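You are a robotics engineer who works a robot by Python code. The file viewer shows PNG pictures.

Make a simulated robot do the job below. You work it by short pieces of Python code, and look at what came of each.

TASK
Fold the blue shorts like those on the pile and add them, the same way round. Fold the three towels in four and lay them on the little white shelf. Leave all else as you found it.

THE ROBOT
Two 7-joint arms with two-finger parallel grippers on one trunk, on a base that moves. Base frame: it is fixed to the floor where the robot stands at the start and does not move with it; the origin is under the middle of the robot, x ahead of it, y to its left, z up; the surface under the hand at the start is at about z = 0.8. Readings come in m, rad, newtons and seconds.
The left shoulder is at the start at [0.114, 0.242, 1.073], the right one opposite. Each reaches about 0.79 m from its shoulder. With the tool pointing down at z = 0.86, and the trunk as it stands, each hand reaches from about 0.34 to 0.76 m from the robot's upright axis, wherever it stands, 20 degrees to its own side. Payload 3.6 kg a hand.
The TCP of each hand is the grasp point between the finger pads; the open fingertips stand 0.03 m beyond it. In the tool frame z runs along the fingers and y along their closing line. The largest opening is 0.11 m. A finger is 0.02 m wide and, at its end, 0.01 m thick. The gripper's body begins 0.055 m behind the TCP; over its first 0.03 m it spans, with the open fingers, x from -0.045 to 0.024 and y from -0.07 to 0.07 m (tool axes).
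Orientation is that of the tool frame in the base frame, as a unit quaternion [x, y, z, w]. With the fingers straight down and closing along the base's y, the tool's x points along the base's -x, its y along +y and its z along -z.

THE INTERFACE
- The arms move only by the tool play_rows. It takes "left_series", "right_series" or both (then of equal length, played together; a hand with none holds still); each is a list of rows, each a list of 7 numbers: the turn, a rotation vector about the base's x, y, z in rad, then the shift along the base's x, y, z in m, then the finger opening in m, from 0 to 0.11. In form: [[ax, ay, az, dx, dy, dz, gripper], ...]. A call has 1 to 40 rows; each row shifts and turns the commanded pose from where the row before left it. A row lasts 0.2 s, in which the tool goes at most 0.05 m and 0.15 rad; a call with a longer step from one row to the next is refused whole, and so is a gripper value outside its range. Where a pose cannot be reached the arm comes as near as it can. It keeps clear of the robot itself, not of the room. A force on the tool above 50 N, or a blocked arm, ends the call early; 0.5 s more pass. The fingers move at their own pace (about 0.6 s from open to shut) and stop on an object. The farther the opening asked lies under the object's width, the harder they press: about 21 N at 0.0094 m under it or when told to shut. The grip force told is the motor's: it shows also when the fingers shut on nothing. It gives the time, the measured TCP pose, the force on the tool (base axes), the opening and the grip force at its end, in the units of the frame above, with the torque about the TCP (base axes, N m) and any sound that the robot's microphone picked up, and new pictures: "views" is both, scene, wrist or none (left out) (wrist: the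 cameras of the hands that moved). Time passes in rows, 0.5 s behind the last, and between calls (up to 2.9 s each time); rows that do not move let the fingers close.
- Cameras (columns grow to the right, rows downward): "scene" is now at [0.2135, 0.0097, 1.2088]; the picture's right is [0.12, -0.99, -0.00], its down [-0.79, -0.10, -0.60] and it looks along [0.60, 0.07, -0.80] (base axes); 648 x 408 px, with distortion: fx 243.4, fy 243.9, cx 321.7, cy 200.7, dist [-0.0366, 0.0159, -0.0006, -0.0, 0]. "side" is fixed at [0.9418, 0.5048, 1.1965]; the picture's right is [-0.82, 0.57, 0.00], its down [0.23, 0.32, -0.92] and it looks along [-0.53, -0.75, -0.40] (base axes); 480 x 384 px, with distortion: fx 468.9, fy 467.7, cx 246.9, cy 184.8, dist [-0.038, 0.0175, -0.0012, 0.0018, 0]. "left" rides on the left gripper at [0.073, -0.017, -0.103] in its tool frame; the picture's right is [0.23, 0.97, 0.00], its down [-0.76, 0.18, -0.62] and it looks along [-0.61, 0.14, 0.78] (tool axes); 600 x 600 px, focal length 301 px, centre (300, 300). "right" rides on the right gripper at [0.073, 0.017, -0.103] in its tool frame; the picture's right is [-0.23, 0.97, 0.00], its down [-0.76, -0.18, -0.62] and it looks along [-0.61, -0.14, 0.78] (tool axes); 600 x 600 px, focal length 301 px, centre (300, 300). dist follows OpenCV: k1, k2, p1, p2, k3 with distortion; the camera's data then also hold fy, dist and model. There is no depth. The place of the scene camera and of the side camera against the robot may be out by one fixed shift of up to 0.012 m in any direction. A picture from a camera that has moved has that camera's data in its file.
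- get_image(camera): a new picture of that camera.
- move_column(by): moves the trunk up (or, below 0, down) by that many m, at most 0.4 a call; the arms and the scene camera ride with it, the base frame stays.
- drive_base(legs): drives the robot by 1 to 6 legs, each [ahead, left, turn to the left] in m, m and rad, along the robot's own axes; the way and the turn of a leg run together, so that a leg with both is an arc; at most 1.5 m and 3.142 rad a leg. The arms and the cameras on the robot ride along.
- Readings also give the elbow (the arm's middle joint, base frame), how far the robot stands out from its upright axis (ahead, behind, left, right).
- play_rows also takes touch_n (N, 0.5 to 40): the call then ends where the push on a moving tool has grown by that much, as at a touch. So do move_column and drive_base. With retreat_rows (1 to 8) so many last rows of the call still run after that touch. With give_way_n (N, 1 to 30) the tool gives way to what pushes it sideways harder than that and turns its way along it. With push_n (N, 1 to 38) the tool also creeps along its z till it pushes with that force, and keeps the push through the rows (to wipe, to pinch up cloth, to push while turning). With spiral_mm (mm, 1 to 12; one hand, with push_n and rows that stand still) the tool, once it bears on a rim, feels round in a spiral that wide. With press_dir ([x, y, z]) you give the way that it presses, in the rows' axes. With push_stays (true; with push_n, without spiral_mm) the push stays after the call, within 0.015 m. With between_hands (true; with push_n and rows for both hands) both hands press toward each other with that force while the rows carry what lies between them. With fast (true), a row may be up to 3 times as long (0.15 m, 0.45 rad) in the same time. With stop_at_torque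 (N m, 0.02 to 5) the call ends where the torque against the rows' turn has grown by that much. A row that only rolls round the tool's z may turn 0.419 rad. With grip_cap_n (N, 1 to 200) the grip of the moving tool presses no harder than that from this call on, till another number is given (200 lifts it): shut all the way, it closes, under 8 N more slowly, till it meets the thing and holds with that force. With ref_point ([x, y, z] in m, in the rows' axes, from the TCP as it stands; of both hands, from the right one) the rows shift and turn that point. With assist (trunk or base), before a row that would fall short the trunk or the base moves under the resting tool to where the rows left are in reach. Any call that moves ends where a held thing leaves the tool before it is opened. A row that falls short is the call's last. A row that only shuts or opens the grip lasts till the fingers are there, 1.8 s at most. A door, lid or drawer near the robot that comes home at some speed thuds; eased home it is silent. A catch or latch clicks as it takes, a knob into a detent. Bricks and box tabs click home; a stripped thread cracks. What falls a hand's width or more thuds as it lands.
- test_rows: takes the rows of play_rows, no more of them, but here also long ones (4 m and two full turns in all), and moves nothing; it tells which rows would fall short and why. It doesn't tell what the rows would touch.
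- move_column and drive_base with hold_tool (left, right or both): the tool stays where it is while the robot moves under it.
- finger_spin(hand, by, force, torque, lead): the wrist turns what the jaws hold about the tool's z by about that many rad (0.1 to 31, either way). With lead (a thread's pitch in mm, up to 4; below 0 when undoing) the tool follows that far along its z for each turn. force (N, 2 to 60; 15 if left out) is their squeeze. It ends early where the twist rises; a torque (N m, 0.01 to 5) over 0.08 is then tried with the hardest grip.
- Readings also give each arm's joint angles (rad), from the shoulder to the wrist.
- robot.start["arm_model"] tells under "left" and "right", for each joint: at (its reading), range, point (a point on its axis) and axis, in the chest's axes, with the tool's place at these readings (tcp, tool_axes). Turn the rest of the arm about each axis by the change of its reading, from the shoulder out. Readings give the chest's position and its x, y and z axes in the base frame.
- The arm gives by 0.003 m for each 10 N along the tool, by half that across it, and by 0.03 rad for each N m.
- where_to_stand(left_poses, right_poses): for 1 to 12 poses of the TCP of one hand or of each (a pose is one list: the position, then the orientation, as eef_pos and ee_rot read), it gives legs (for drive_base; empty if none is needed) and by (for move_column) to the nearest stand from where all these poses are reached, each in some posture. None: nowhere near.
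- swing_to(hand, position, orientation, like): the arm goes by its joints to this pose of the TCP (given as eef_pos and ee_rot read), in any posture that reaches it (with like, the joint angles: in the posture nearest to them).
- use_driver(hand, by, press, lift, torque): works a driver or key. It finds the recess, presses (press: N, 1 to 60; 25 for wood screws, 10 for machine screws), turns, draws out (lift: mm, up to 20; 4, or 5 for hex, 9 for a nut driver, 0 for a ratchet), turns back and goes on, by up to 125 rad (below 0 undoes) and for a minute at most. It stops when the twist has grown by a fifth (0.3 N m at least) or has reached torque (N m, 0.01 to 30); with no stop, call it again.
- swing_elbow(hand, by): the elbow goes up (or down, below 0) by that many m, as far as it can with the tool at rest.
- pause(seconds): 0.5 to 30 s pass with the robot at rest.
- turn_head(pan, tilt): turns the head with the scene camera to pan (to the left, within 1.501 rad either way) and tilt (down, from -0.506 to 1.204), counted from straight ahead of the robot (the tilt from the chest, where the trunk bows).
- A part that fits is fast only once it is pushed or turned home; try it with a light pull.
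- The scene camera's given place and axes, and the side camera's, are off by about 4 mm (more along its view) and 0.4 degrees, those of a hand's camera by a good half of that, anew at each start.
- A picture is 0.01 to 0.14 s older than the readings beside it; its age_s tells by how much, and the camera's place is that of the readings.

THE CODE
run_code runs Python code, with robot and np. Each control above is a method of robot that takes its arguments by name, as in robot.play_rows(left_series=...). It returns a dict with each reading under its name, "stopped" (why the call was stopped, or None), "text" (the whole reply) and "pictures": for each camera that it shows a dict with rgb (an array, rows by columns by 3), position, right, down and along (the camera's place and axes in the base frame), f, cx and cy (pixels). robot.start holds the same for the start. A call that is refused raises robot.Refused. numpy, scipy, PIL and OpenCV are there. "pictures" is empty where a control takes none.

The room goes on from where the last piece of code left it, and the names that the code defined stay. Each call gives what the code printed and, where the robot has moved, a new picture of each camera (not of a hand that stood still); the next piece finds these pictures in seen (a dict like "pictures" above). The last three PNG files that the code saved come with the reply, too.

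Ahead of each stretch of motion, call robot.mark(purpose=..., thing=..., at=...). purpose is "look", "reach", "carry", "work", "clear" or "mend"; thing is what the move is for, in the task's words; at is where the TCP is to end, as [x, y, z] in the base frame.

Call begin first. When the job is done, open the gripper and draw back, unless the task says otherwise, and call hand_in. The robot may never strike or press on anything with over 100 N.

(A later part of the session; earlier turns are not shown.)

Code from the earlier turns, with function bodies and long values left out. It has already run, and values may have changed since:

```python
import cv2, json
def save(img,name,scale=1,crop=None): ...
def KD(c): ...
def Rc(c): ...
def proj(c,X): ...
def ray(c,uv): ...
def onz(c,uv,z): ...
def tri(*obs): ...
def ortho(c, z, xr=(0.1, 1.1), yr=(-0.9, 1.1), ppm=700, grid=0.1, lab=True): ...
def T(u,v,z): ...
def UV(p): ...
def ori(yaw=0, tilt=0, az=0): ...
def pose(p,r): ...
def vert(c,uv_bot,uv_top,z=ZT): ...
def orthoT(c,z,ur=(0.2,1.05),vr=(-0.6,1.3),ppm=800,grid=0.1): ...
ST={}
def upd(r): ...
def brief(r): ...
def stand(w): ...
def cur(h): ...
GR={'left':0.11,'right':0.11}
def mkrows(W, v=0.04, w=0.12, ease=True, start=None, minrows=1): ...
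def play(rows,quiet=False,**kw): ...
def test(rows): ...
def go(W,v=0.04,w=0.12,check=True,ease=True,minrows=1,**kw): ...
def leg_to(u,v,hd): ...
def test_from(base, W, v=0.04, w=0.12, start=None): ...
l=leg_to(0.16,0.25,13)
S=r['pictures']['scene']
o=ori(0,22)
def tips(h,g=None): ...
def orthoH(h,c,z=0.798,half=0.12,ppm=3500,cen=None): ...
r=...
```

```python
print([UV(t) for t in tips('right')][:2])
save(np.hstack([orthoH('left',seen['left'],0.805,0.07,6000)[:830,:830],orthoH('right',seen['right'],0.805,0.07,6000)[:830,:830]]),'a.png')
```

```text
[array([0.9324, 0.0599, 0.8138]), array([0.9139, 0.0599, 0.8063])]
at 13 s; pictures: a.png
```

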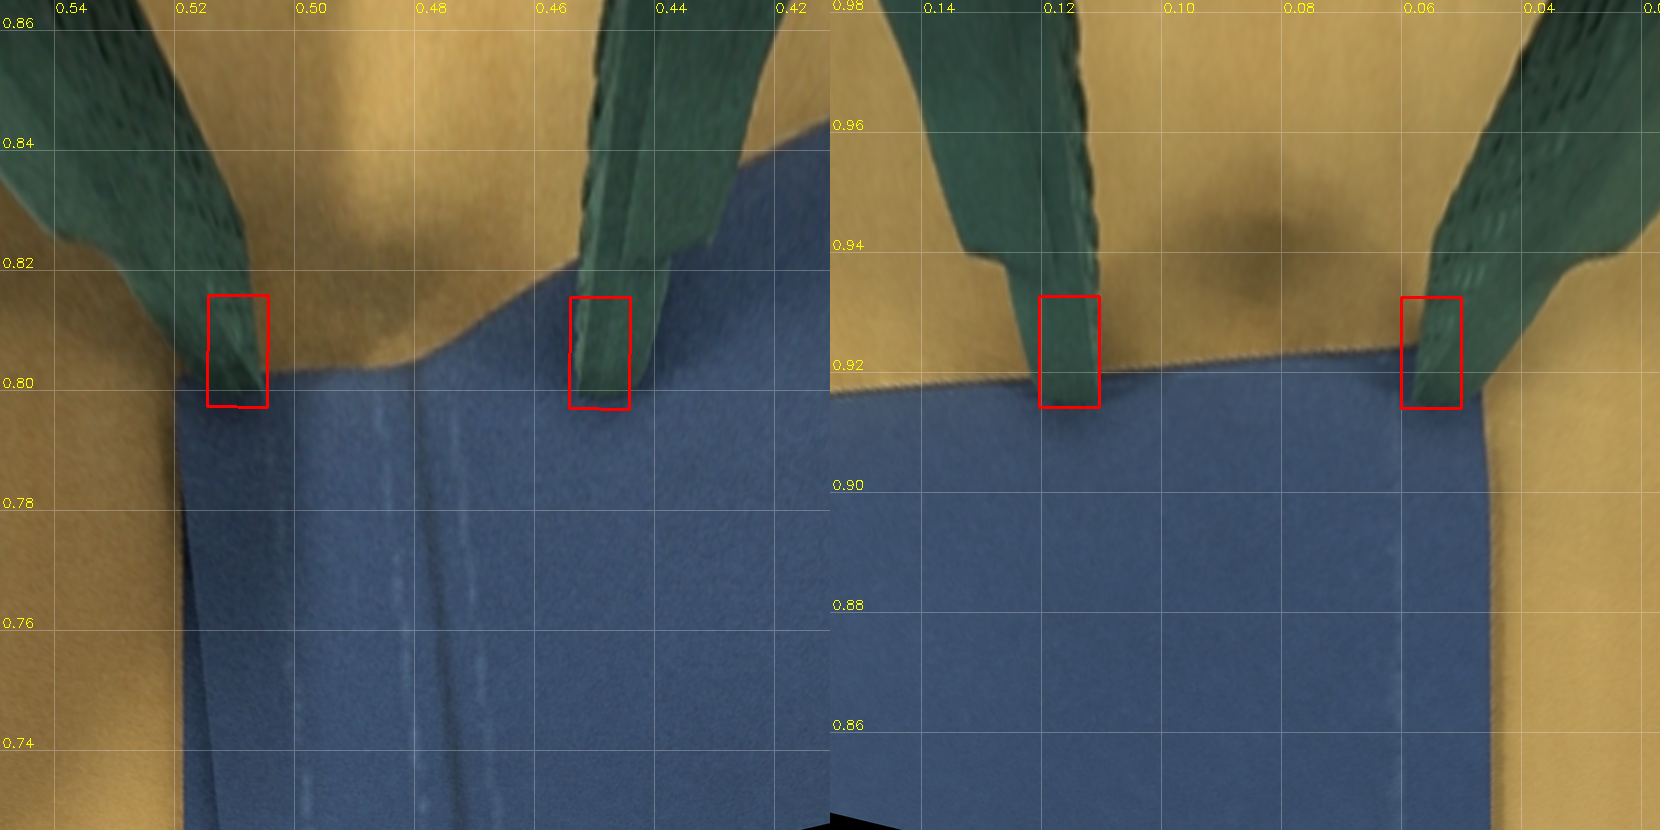

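```python
r=go({'left':[(T(0.790,0.479,0.842),o,0.05),(T(0.783,0.479,0.839),o,0.05)],'right':[(T(0.906,0.087,0.842),o,0.05),(T(0.899,0.088,0.839),o,0.05)]},v=0.008,quiet=True)
def pinch(hands,n=7,g0=None,wait=5,step=0.006,views='wrist',**kw):
    g0=g0 or max(GR[h] for h in hands)
    gs=[g0]*wait+list(np.arange(g0-step,0.0125,-step))+[0,0]
    rows={h:np.array([[0,0,0,0,0,0,min(g,GR[h])] for g in gs]) for h in hands}
    return play(rows,push_n=n,press_dir=[0,0,-1],views=views,**kw)
r=pinch(['left','right'])
print(r['text'])
```

```text
t=22.4 stop=None
 left uvz=[0.7826 0.4781 0.8357] F=[-1.4 -0.7  8.3] w=0.0083 gf=8.1
 right uvz=[0.8981 0.0891 0.8376] F=[0.6 2.5 6.5] w=0.0067 gf=3.9
 base uv=[0.1582 0.2481] head=13.4 chest=[0.2777, 0.1939, 1.1786]
 left_mean force: [-0.37, -0.35, 6.7]
 right_mean force: [-0.11, 1.42, 6.83]
 left joints allow a turn about the tool's z of: [3.84, -1.92]
 right joints allow a turn about the tool's z of: [1.92, -4.014]
clock: 22.4
left_eef_pos: [0.8841, 0.2439, 0.8357]
left_ee_rot: [0.135, 0.971, -0.03, 0.195]
left_ft_force: [-1.4, -0.7, 8.3]
left_mean force: [-0.37, -0.35, 6.7]
left_moment: [-0.06, -0.05, -0.05]
left_width: 0.0083
left_finger_force: 8.1
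left_joint angles: [1.555, 0.185, -1.874, 0.977, 1.621, -1.028, 0.997]
left_elbow: [0.617, 0.449, 1.1142]
right_eef_pos: [0.8879, -0.1619, 0.8376]
right_ee_rot: [0.134, 0.972, -0.022, 0.192]
right_ft_force: [0.6, 2.5, 6.5]
right_mean force: [-0.11, 1.42, 6.83]
right_moment: [0.05, 0.05, 0.01]
right_width: 0.0067
right_finger_force: 3.9
right_joint angles: [1.484, 0.557, -1.689, 0.911, 1.593, -1.093, 1.011]
right_elbow: [0.5501, -0.2019, 1.1051]
left joints allow a turn about the tool's z of: [3.84, -1.92]
right joints allow a turn about the tool's z of: [1.92, -4.014]
trunk travel left (down, up): [-0.292, 0.471]
robot x, y, heading: [0.2205, 0.1949, -0.046]
stands out: [0.7, 0.3, 0.35, 0.44]
chest position: [0.2777, 0.1939, 1.1786]
chest axes: [[0.9869, -0.0482, -0.1542], [0.0487, 0.9988, -0.0003], [0.154, -0.0073, 0.988]]
head pan, tilt: [-0.15, 0.948]
at 22 s; pictures: scene, right, left, side
```

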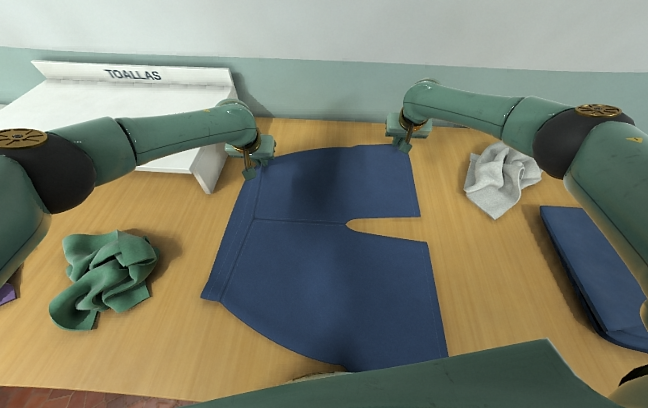

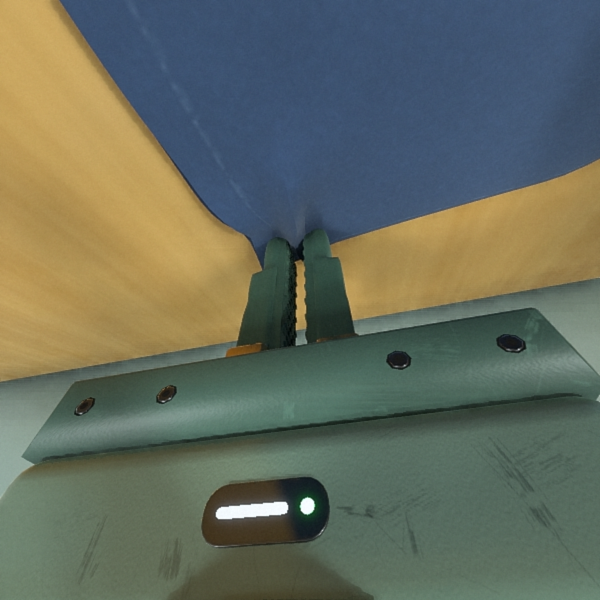

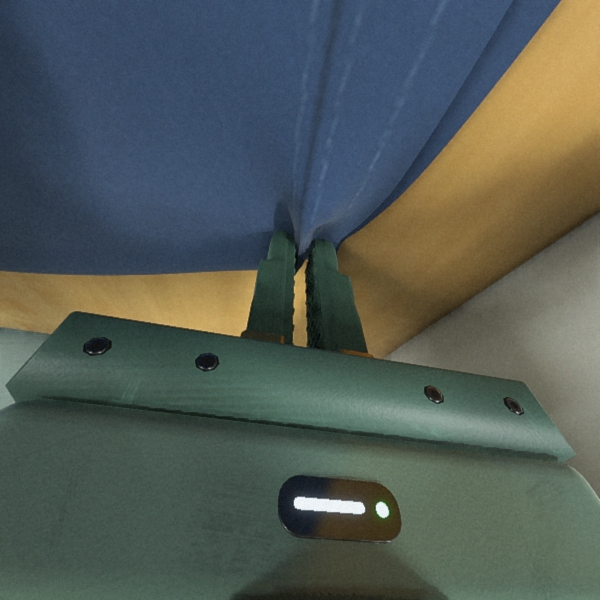

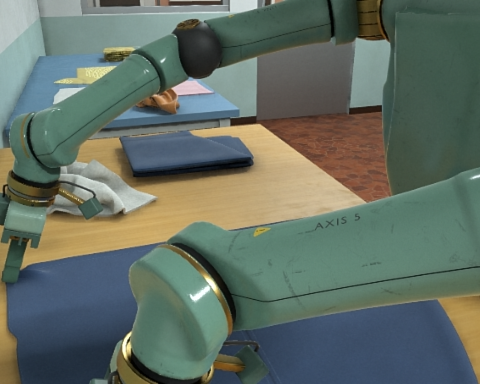

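```python
save(orthoT(seen['scene'],0.80,(0.2,1.05),(-0.1,0.75),1100,0.05),'a.png')
def tcp(u,v,z,o): return T(u,v,z)-o.apply([0,0,0.028])
def tip(h): p,rr=cur(h); return UV(p+rr.apply([0,0,0.028]))
print(tip('left'),tip('right'))
UC=0.62
def arc(Rr,v,a,t,k=0.88,z0=0.808):
    a=np.radians(a); oo=ori(0,t); return (tcp(UC+Rr*np.cos(a),v,z0+k*Rr*np.sin(a),oo),oo,0)
RL=0.173;RR=0.289
robot.mark(purpose="work",thing="blue shorts",at=list(arc(RR,0.089,75,22)[0]))
r=go({'left':[arc(RL,0.478,a,22) for a in (15,35,55,75)],'right':[arc(RR,0.089,a,22) for a in (15,35,55,75)]},v=0.025,views='both')
save(r['pictures']['scene']['rgb'],'b.png',2.5)
```

```text
[0.7935 0.478  0.8099] [0.9087 0.0894 0.8117]
t=25.8 stop=None
 left uvz=[0.6542 0.4783 0.9767] F=[-0.2 -1.6 -0.1] w=0.0069 gf=5.4
 right uvz=[0.6844 0.0878 1.075 ] F=[ 1.1  2.1 -1.2] w=0.0036 gf=20.9
 base uv=[0.1582 0.2481] head=13.4 chest=[0.279, 0.1935, 1.1783]
 left joints allow a turn about the tool's z of: [4.538, -1.571]
 right joints allow a turn about the tool's z of: [1.222, -5.411]
at 27 s; pictures: scene, right, left, side, a.png, b.png
```

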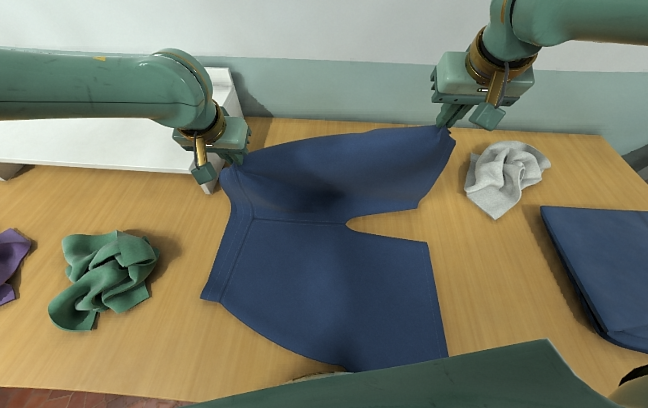

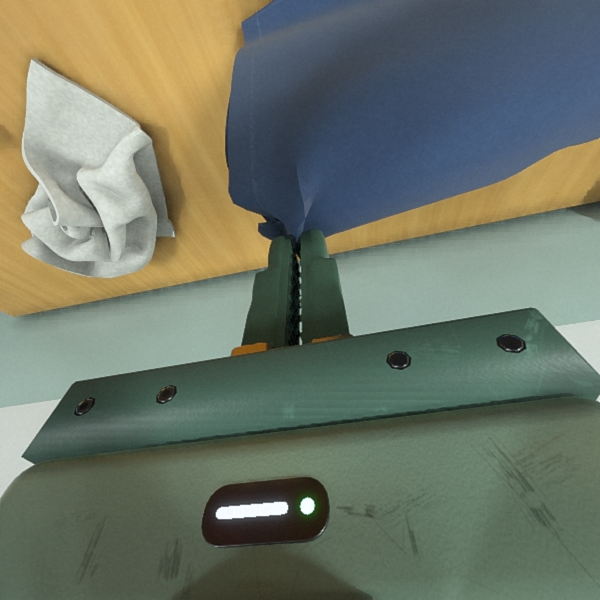

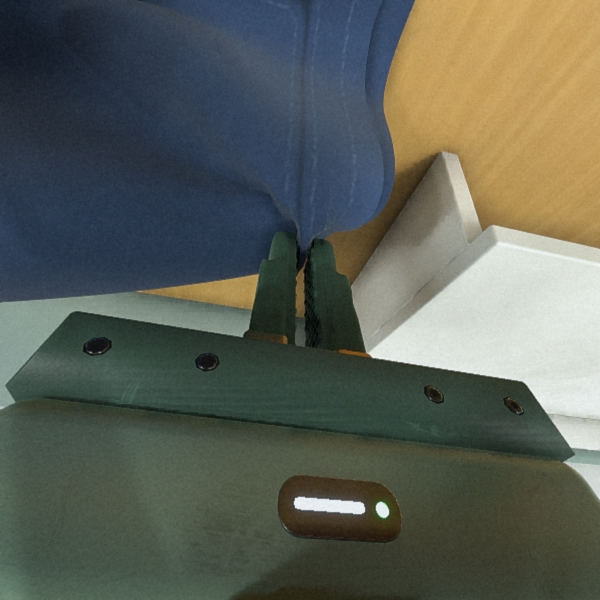

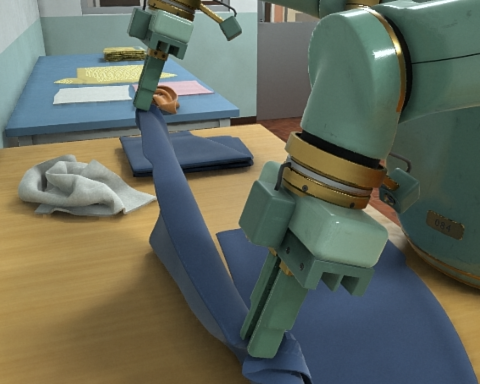

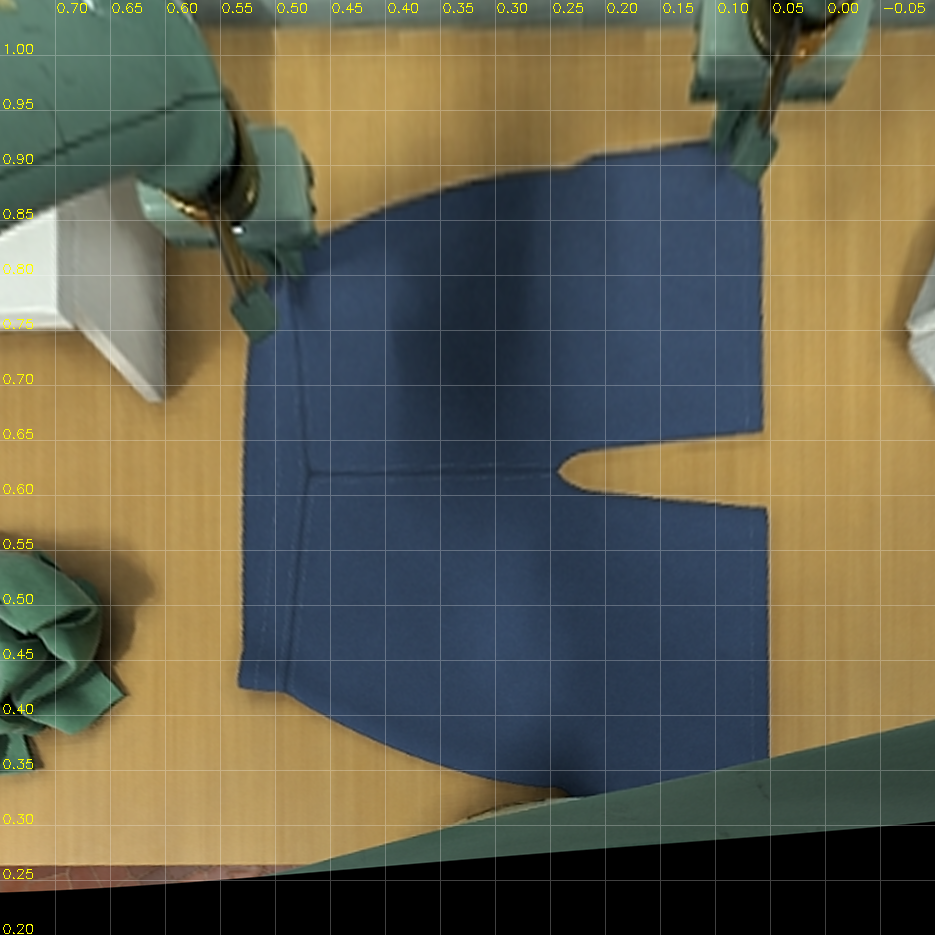

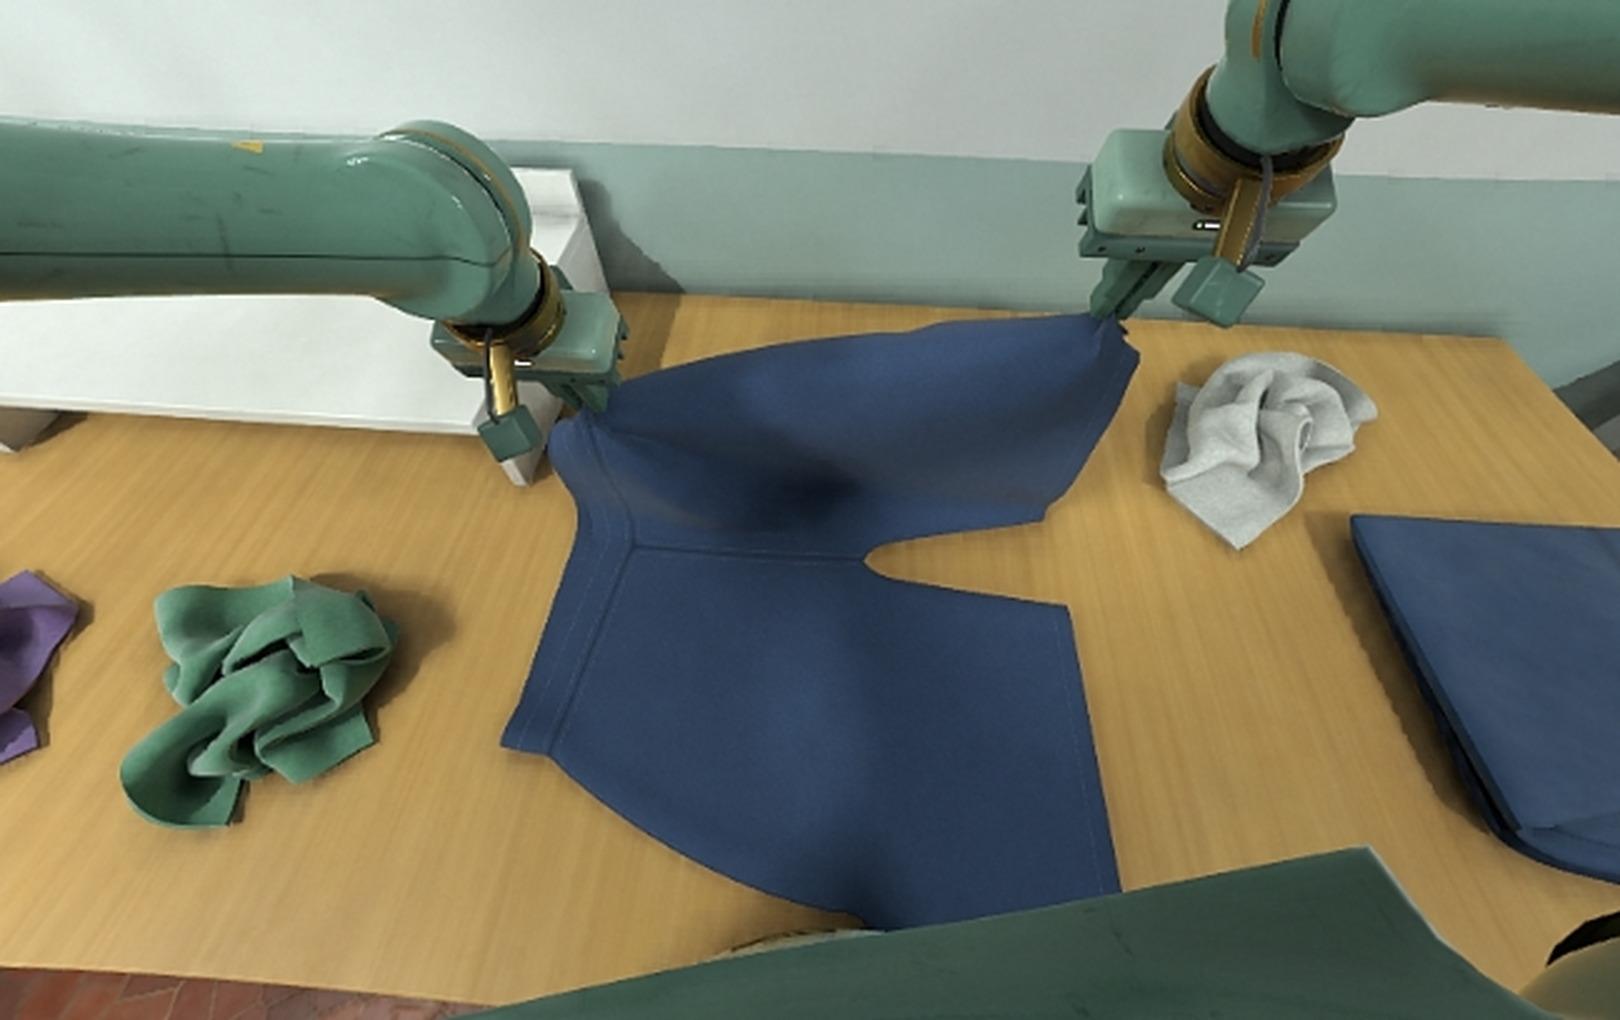

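```python
angs=[(100,26),(120,32),(140,38),(160,43),(174,45)]
for b in [(0.0,0.27,0),(-0.04,0.27,0),(-0.04,0.27,8),(-0.08,0.27,0),(0.0,0.32,0)]:
    print(b,test_from(b,{'left':[arc(RL,0.476,a,t) for a,t in angs],'right':[arc(RR,0.091,a,t) for a,t in angs]})[:400])
```

```text
(0.0, 0.27, 0) right hand would fall short: row 9, 10, 11, 12, 13, 14 (row 9: joint 4 at its end (1 is at the shoulder); short by 0.035 m and 0.035 rad; the last pose is in reach with the trunk moved by 0.05 m; with assist the robot looks for a place from which the rows are in reach)
(-0.04, 0.27, 0) right hand would fall short: row 11, 12, 13, 14 (row 11: joint 4 at its end (1 is at the shoulder); short by 0.029 m and 0.035 rad; another posture of the arm reaches the last pose; with assist the robot looks for a place from which the rows are in reach)
(-0.04, 0.27, 8) right hand would fall short: row 8, 9, 10, 11, 12, 13 (row 8: joint 4 at its end (1 is at the shoulder); short by 0.028 m and 0.035 rad; the last pose is in reach with the trunk moved by 0.05 m; with assist the robot looks for a place from which the rows are in reach)
(-0.08, 0.27, 0) every row is in reach
(0.0, 0.32, 0) right hand would fall short: row 8, 9, 10, 11, 12, 13 (row 8: joint 4 at its end (1 is at the shoulder); short by 0.039 m and 0.035 rad; the last pose is in reach with the trunk moved by 0.05 m; with assist the robot looks for a place from which the rows are in reach)
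at 27 s; pictures: scene, side
```

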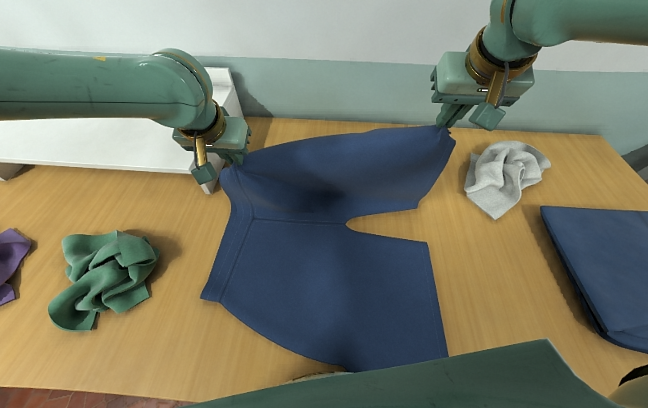

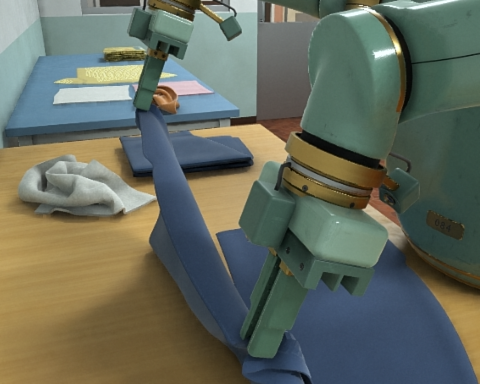

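```python
robot.mark(purpose="work",thing="blue shorts",at=list(arc(RR,0.091,174,45)[0]))
r=go({'left':[arc(RL,0.476,92,24)],'right':[arc(RR,0.091,92,24)]},v=0.025,quiet=True)
l=leg_to(-0.09,0.27,0); print(l)
r=brief(robot.drive_base(legs=[l],hold_tool='both'))
save(orthoT(r['pictures']['scene'],0.80,(0.2,1.05),(-0.1,0.75),1100,0.05),'a.png')
```

```text
[-0.24455912362605045, 0.05072371525828685, -0.23325268031909274]
t=35.8 stop=None
 left uvz=[0.5984 0.4756 0.9857] F=[ 0.  -0.8 -0.3] w=0.0067 gf=4.6
 right uvz=[0.5941 0.0899 1.0883] F=[ 0.5  0.8 -0.9] w=0.0036 gf=20.9
 base uv=[-0.0926  0.2718] head=-0.2 chest=[0.0404, 0.2713, 1.1779]
at 36 s; pictures: scene, right, left, side, a.png
```

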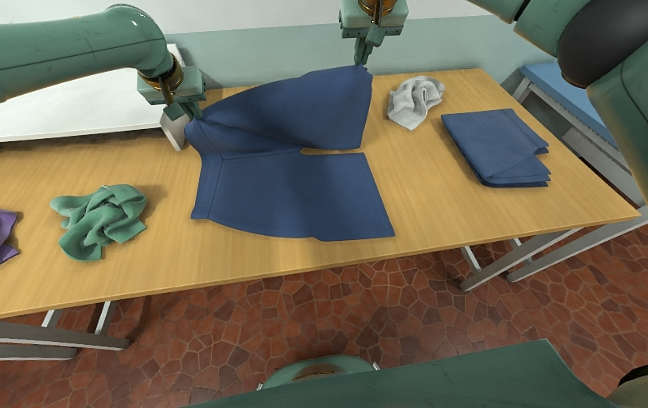

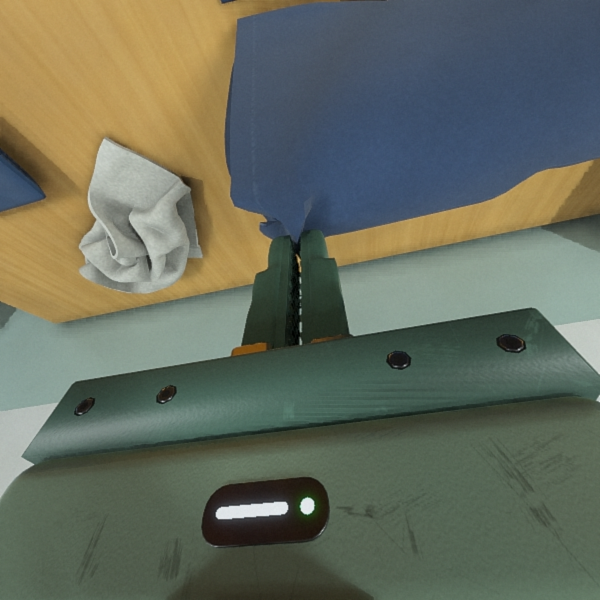

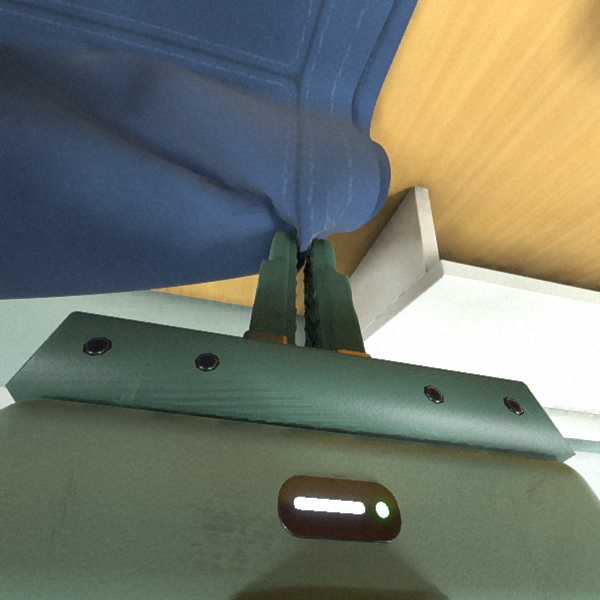

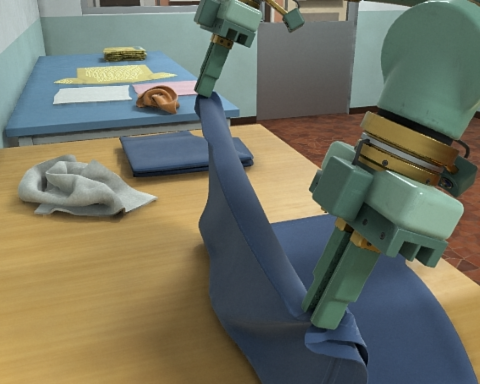

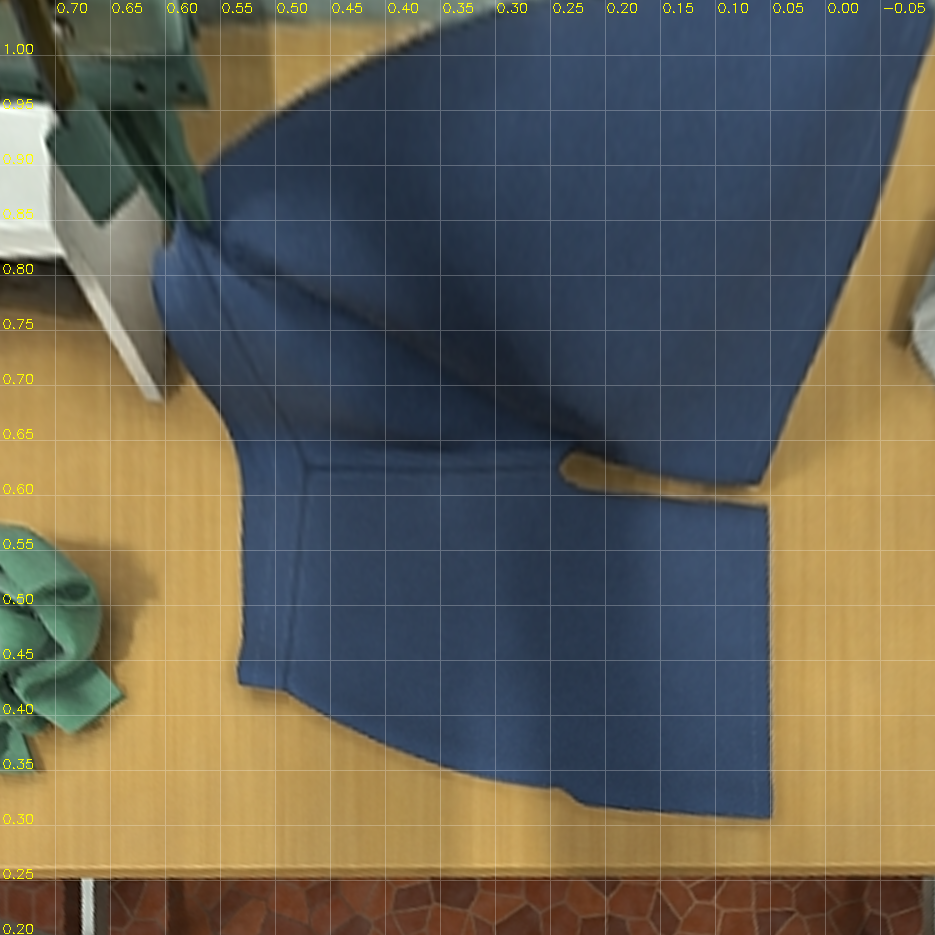

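```python
def wp(u,v,z,t,yaw=0,az=0,g=0): oo=ori(yaw,t,az); return (tcp(u,v,z,oo),oo,g)
r=go({'left':[wp(0.60,0.476,0.975,25),wp(0.57,0.476,0.967,28),wp(0.53,0.476,0.94,33)],
      'right':[wp(0.59,0.091,1.10,25),wp(0.54,0.091,1.088,28),wp(0.47,0.091,1.03,33)]},v=0.025,views='both')
save(r['pictures']['scene']['rgb'],'a.png',4,(150,20,450,270))
```

```text
t=38.9 stop=None
 left uvz=[0.5142 0.475  0.9637] F=[-0.4 -1.1 -0.3] w=0.0067 gf=5.3
 right uvz=[0.4539 0.0908 1.0541] F=[ 1.4  0.9 -1. ] w=0.0036 gf=21.1
 base uv=[-0.0925  0.2718] head=-0.2 chest=[0.04, 0.2711, 1.178]
 left joints allow a turn about the tool's z of: [4.538, -1.396]
 right joints allow a turn about the tool's z of: [1.222, -4.712]
at 40 s; pictures: scene, right, left, side, a.png
```

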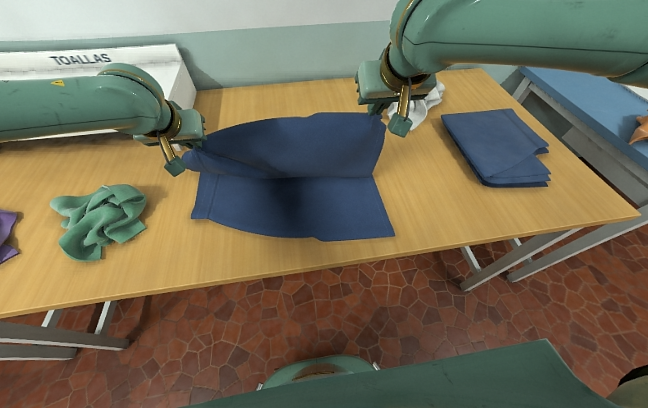

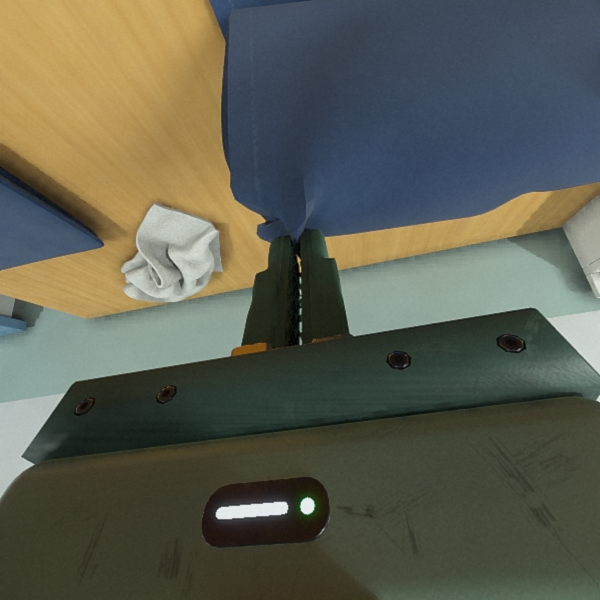

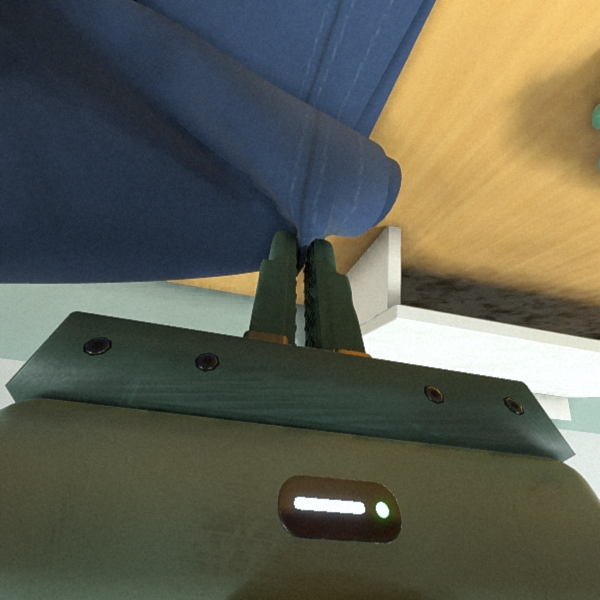

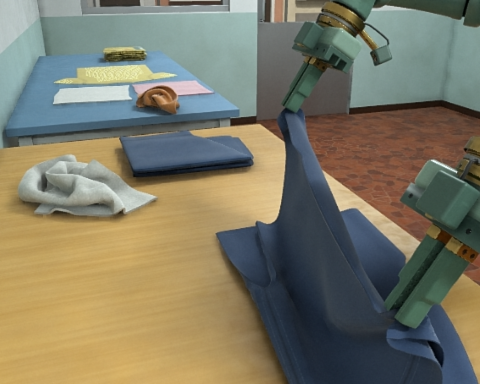

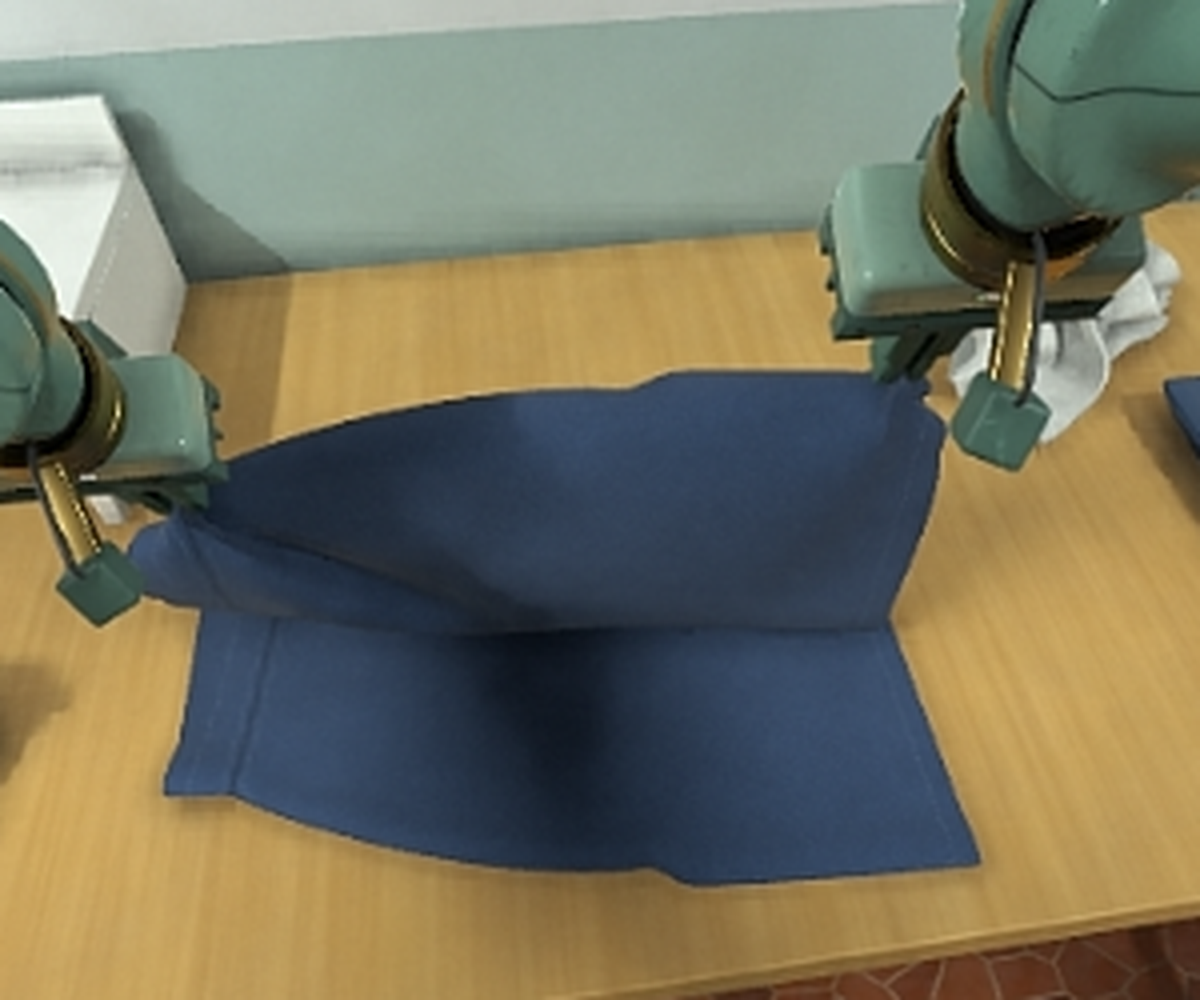

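```python
c=seen['side']
for uv in [(257,222),(217,232),(358,208)]: print(UV(onz(c,uv,0.806)))
save(c['rgb'],'a.png',5,(190,170,480,384))
save(orthoT(c,0.806,(0.25,0.8),(-0.05,0.45),1500,0.05),'b.png')
```

```text
[0.5094 0.0509 0.806 ]
[0.5866 0.0632 0.806 ]
[0.3093 0.0598 0.806 ]
at 40 s; pictures: a.png, b.png
```

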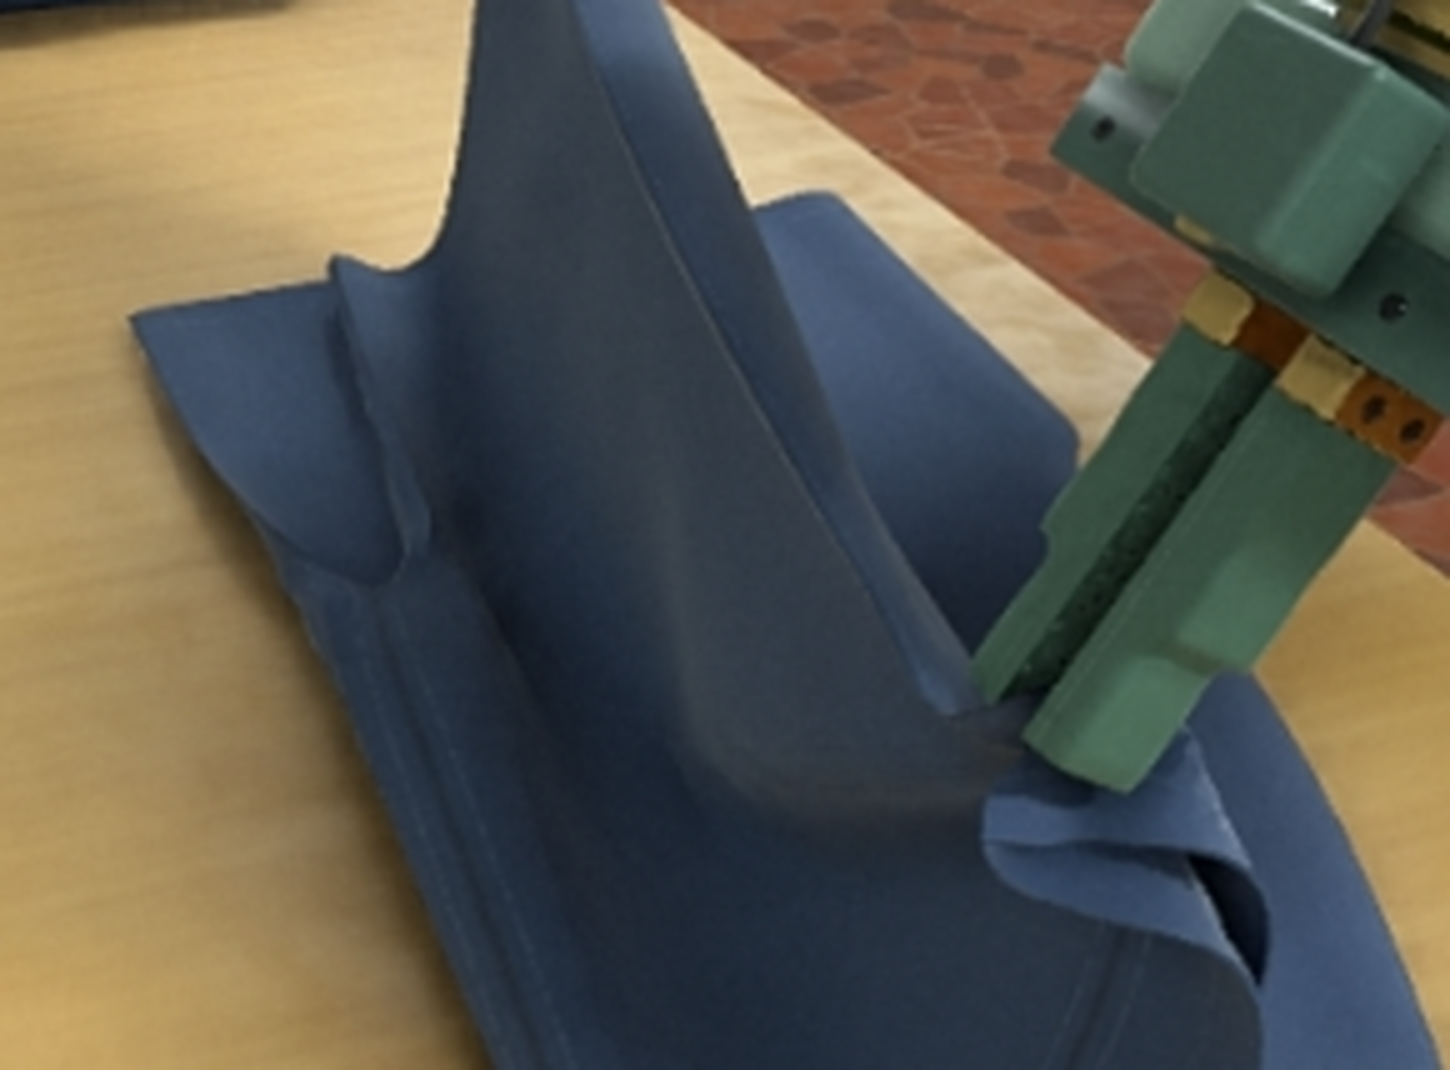

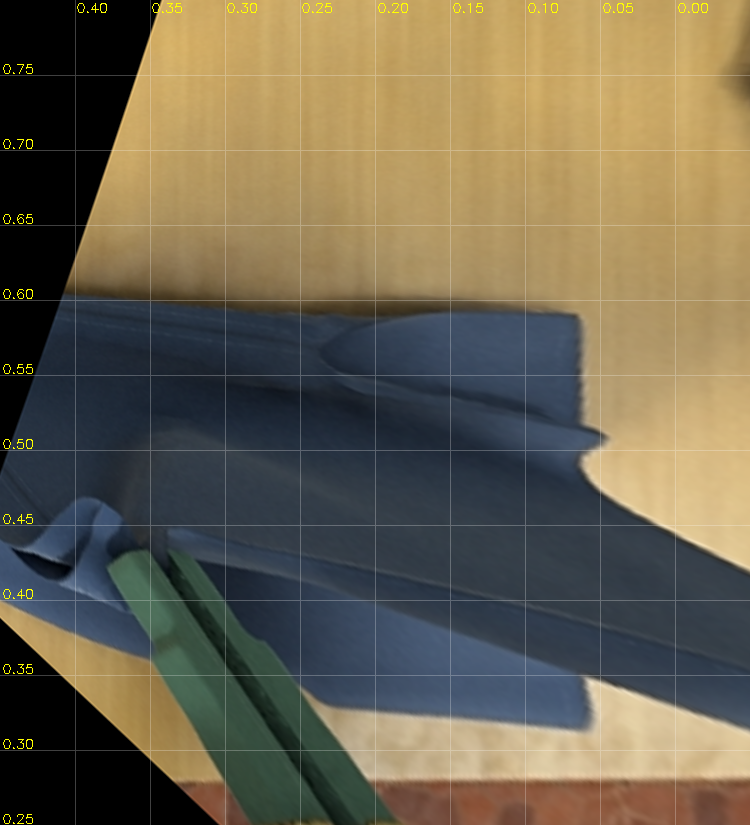

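```python
robot.mark(purpose="mend",thing="blue shorts",at=list(wp(0.575,0.091,1.05,28)[0]))
r=go({'left':[wp(0.59,0.476,0.96,28),wp(0.645,0.476,0.962,24),wp(0.615,0.476,0.956,25),wp(0.59,0.476,0.938,28)],
      'right':[wp(0.56,0.091,1.085,28),wp(0.65,0.091,1.093,24),wp(0.61,0.091,1.085,25),wp(0.565,0.091,1.04,28)]},v=0.022,views='both')
c=r['pictures'].get('side') or robot.get_image(camera='side')['pictures']['side']
save(c['rgb'],'a.png',4,(130,100,480,384))
save(orthoT(c,0.806,(0.25,0.8),(-0.05,0.45),1500,0.05),'b.png')
```

```text
t=43.3 stop=None
 left uvz=[0.5775 0.477  0.9628] F=[-0.4 -1.  -0.1] w=0.0067 gf=4.7
 right uvz=[0.5528 0.091  1.0644] F=[ 1.   1.3 -0.8] w=0.0036 gf=20.8
 base uv=[-0.0925  0.2718] head=-0.2 chest=[0.04, 0.2713, 1.1783]
 left joints allow a turn about the tool's z of: [4.189, -1.745]
 right joints allow a turn about the tool's z of: [1.571, -4.363]
at 44 s; pictures: scene, right, left, side, a.png, b.png
```

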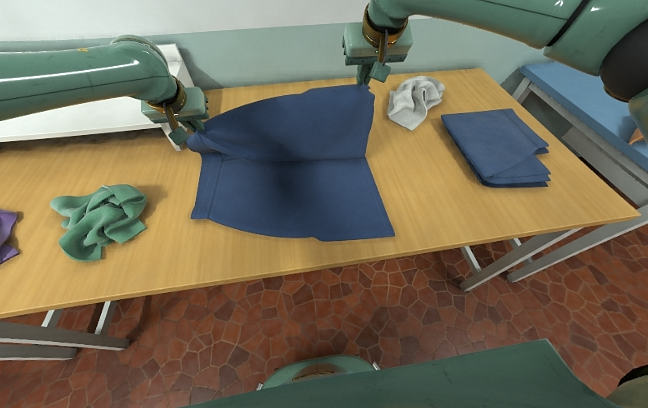

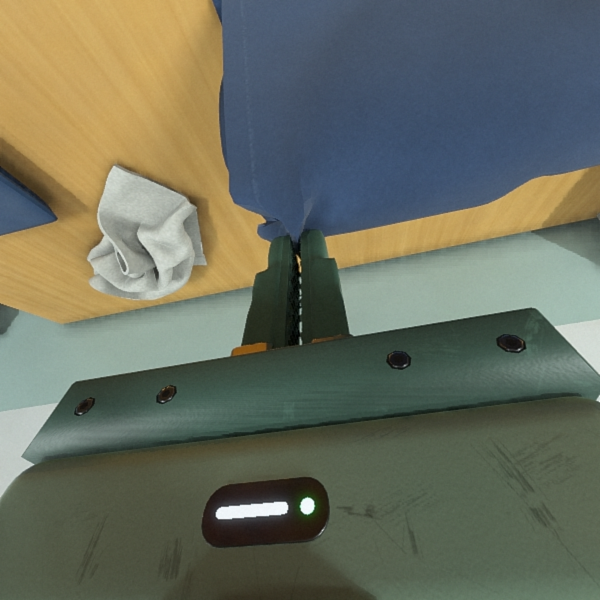

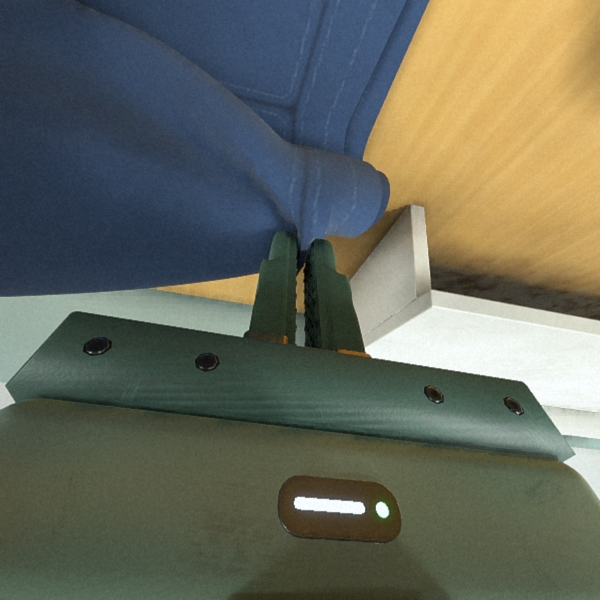

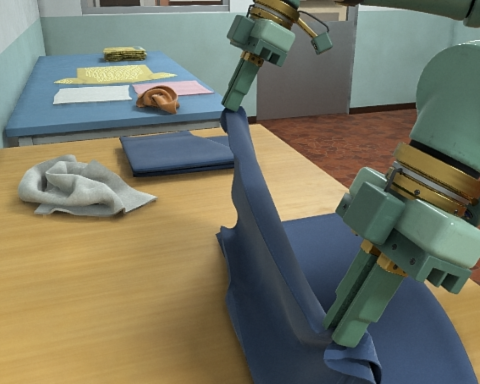

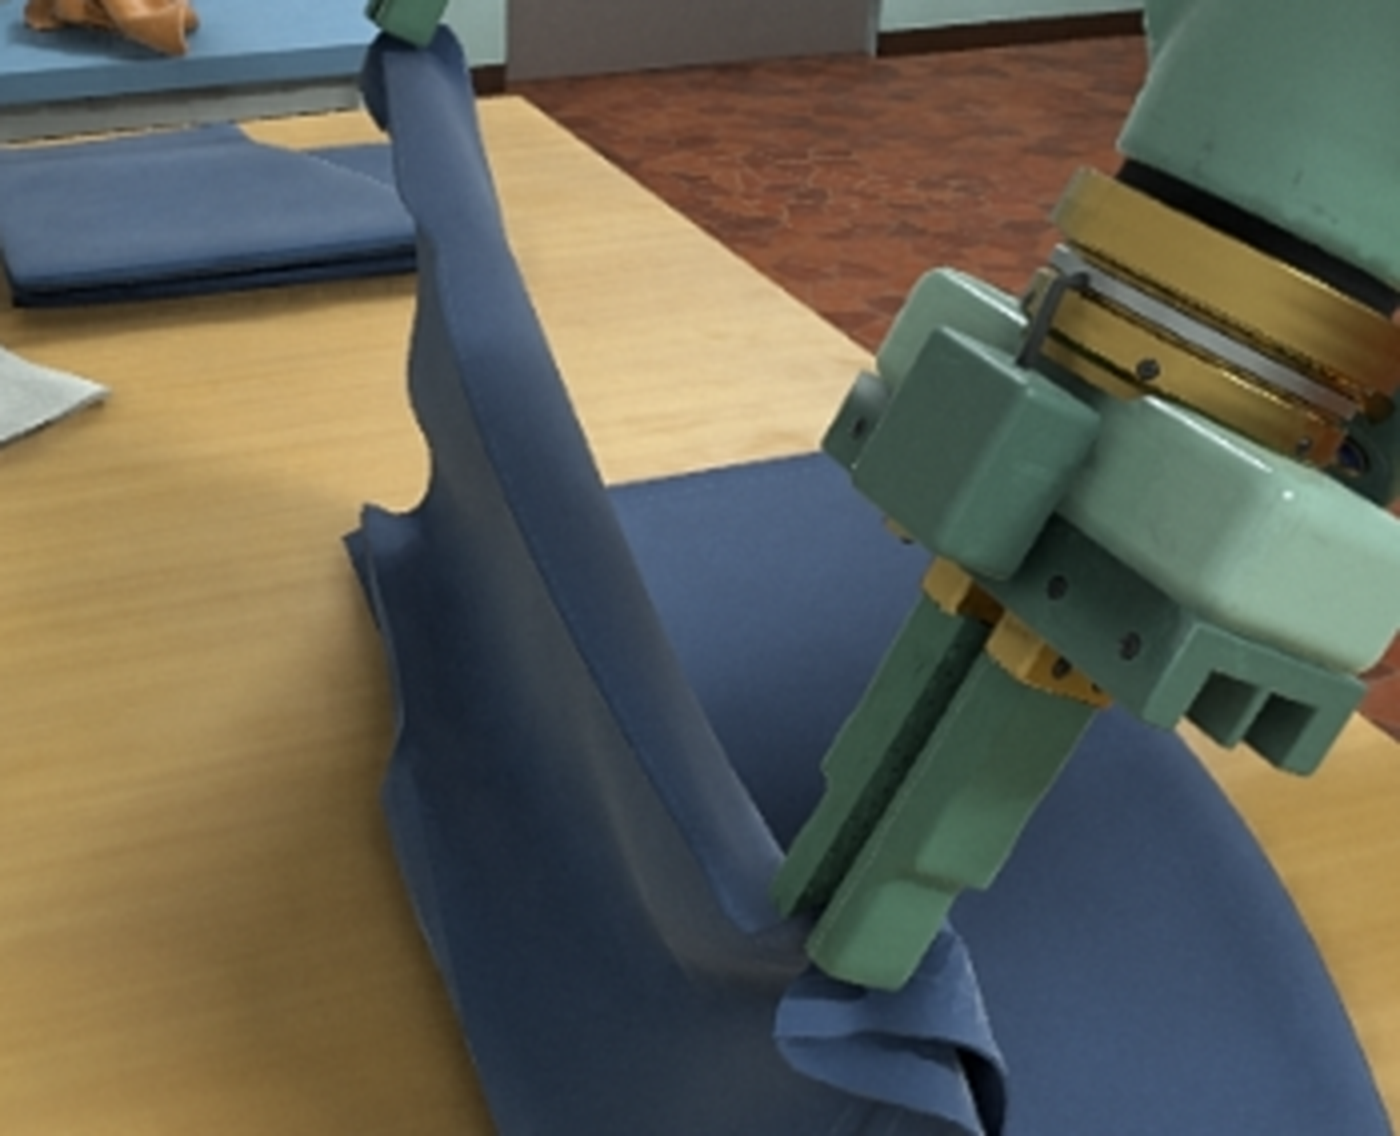

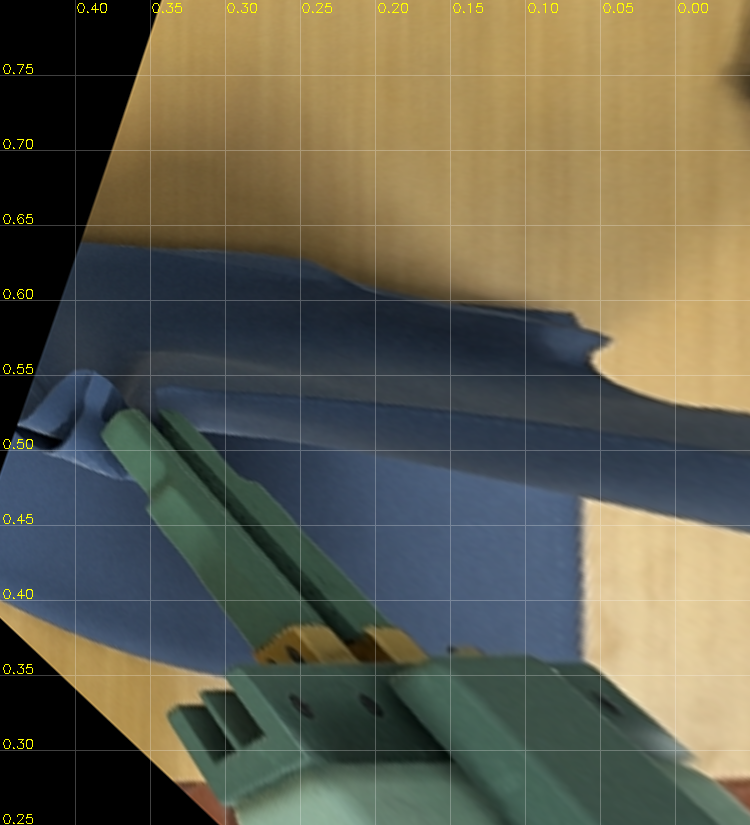

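```python
robot.mark(purpose="work",thing="blue shorts",at=list(wp(0.325,0.09,0.825,50)[0]))
r=go({'left':[wp(0.535,0.477,0.893,35),wp(0.485,0.478,0.852,43),wp(0.456,0.479,0.834,48),wp(0.438,0.479,0.826,50)],
      'right':[wp(0.47,0.091,0.953,35),wp(0.39,0.091,0.878,43),wp(0.347,0.090,0.840,48),wp(0.325,0.090,0.826,50)]},v=0.022,views='both')
c=robot.get_image(camera='side')['pictures']['side']
save(c['rgb'],'a.png',4,(130,100,480,384))
save(orthoT(r['pictures']['scene'],0.81,(0.2,0.8),(-0.1,0.7),1500,0.05),'b.png')
```

```text
t=48.2 stop=None
 left uvz=[0.4153 0.4776 0.8445] F=[-1.  -2.   0.1] w=0.0071 gf=5.4
 right uvz=[0.3024 0.0912 0.8448] F=[2.8 2.4 0.5] w=0.0036 gf=20.7
 base uv=[-0.0925  0.2718] head=-0.2 chest=[0.0396, 0.2714, 1.1786]
 left joints allow a turn about the tool's z of: [5.585, -2.618]
 right joints allow a turn about the tool's z of: [2.443, -5.934]
at 48 s; pictures: scene, right, left, side, a.png, b.png
```

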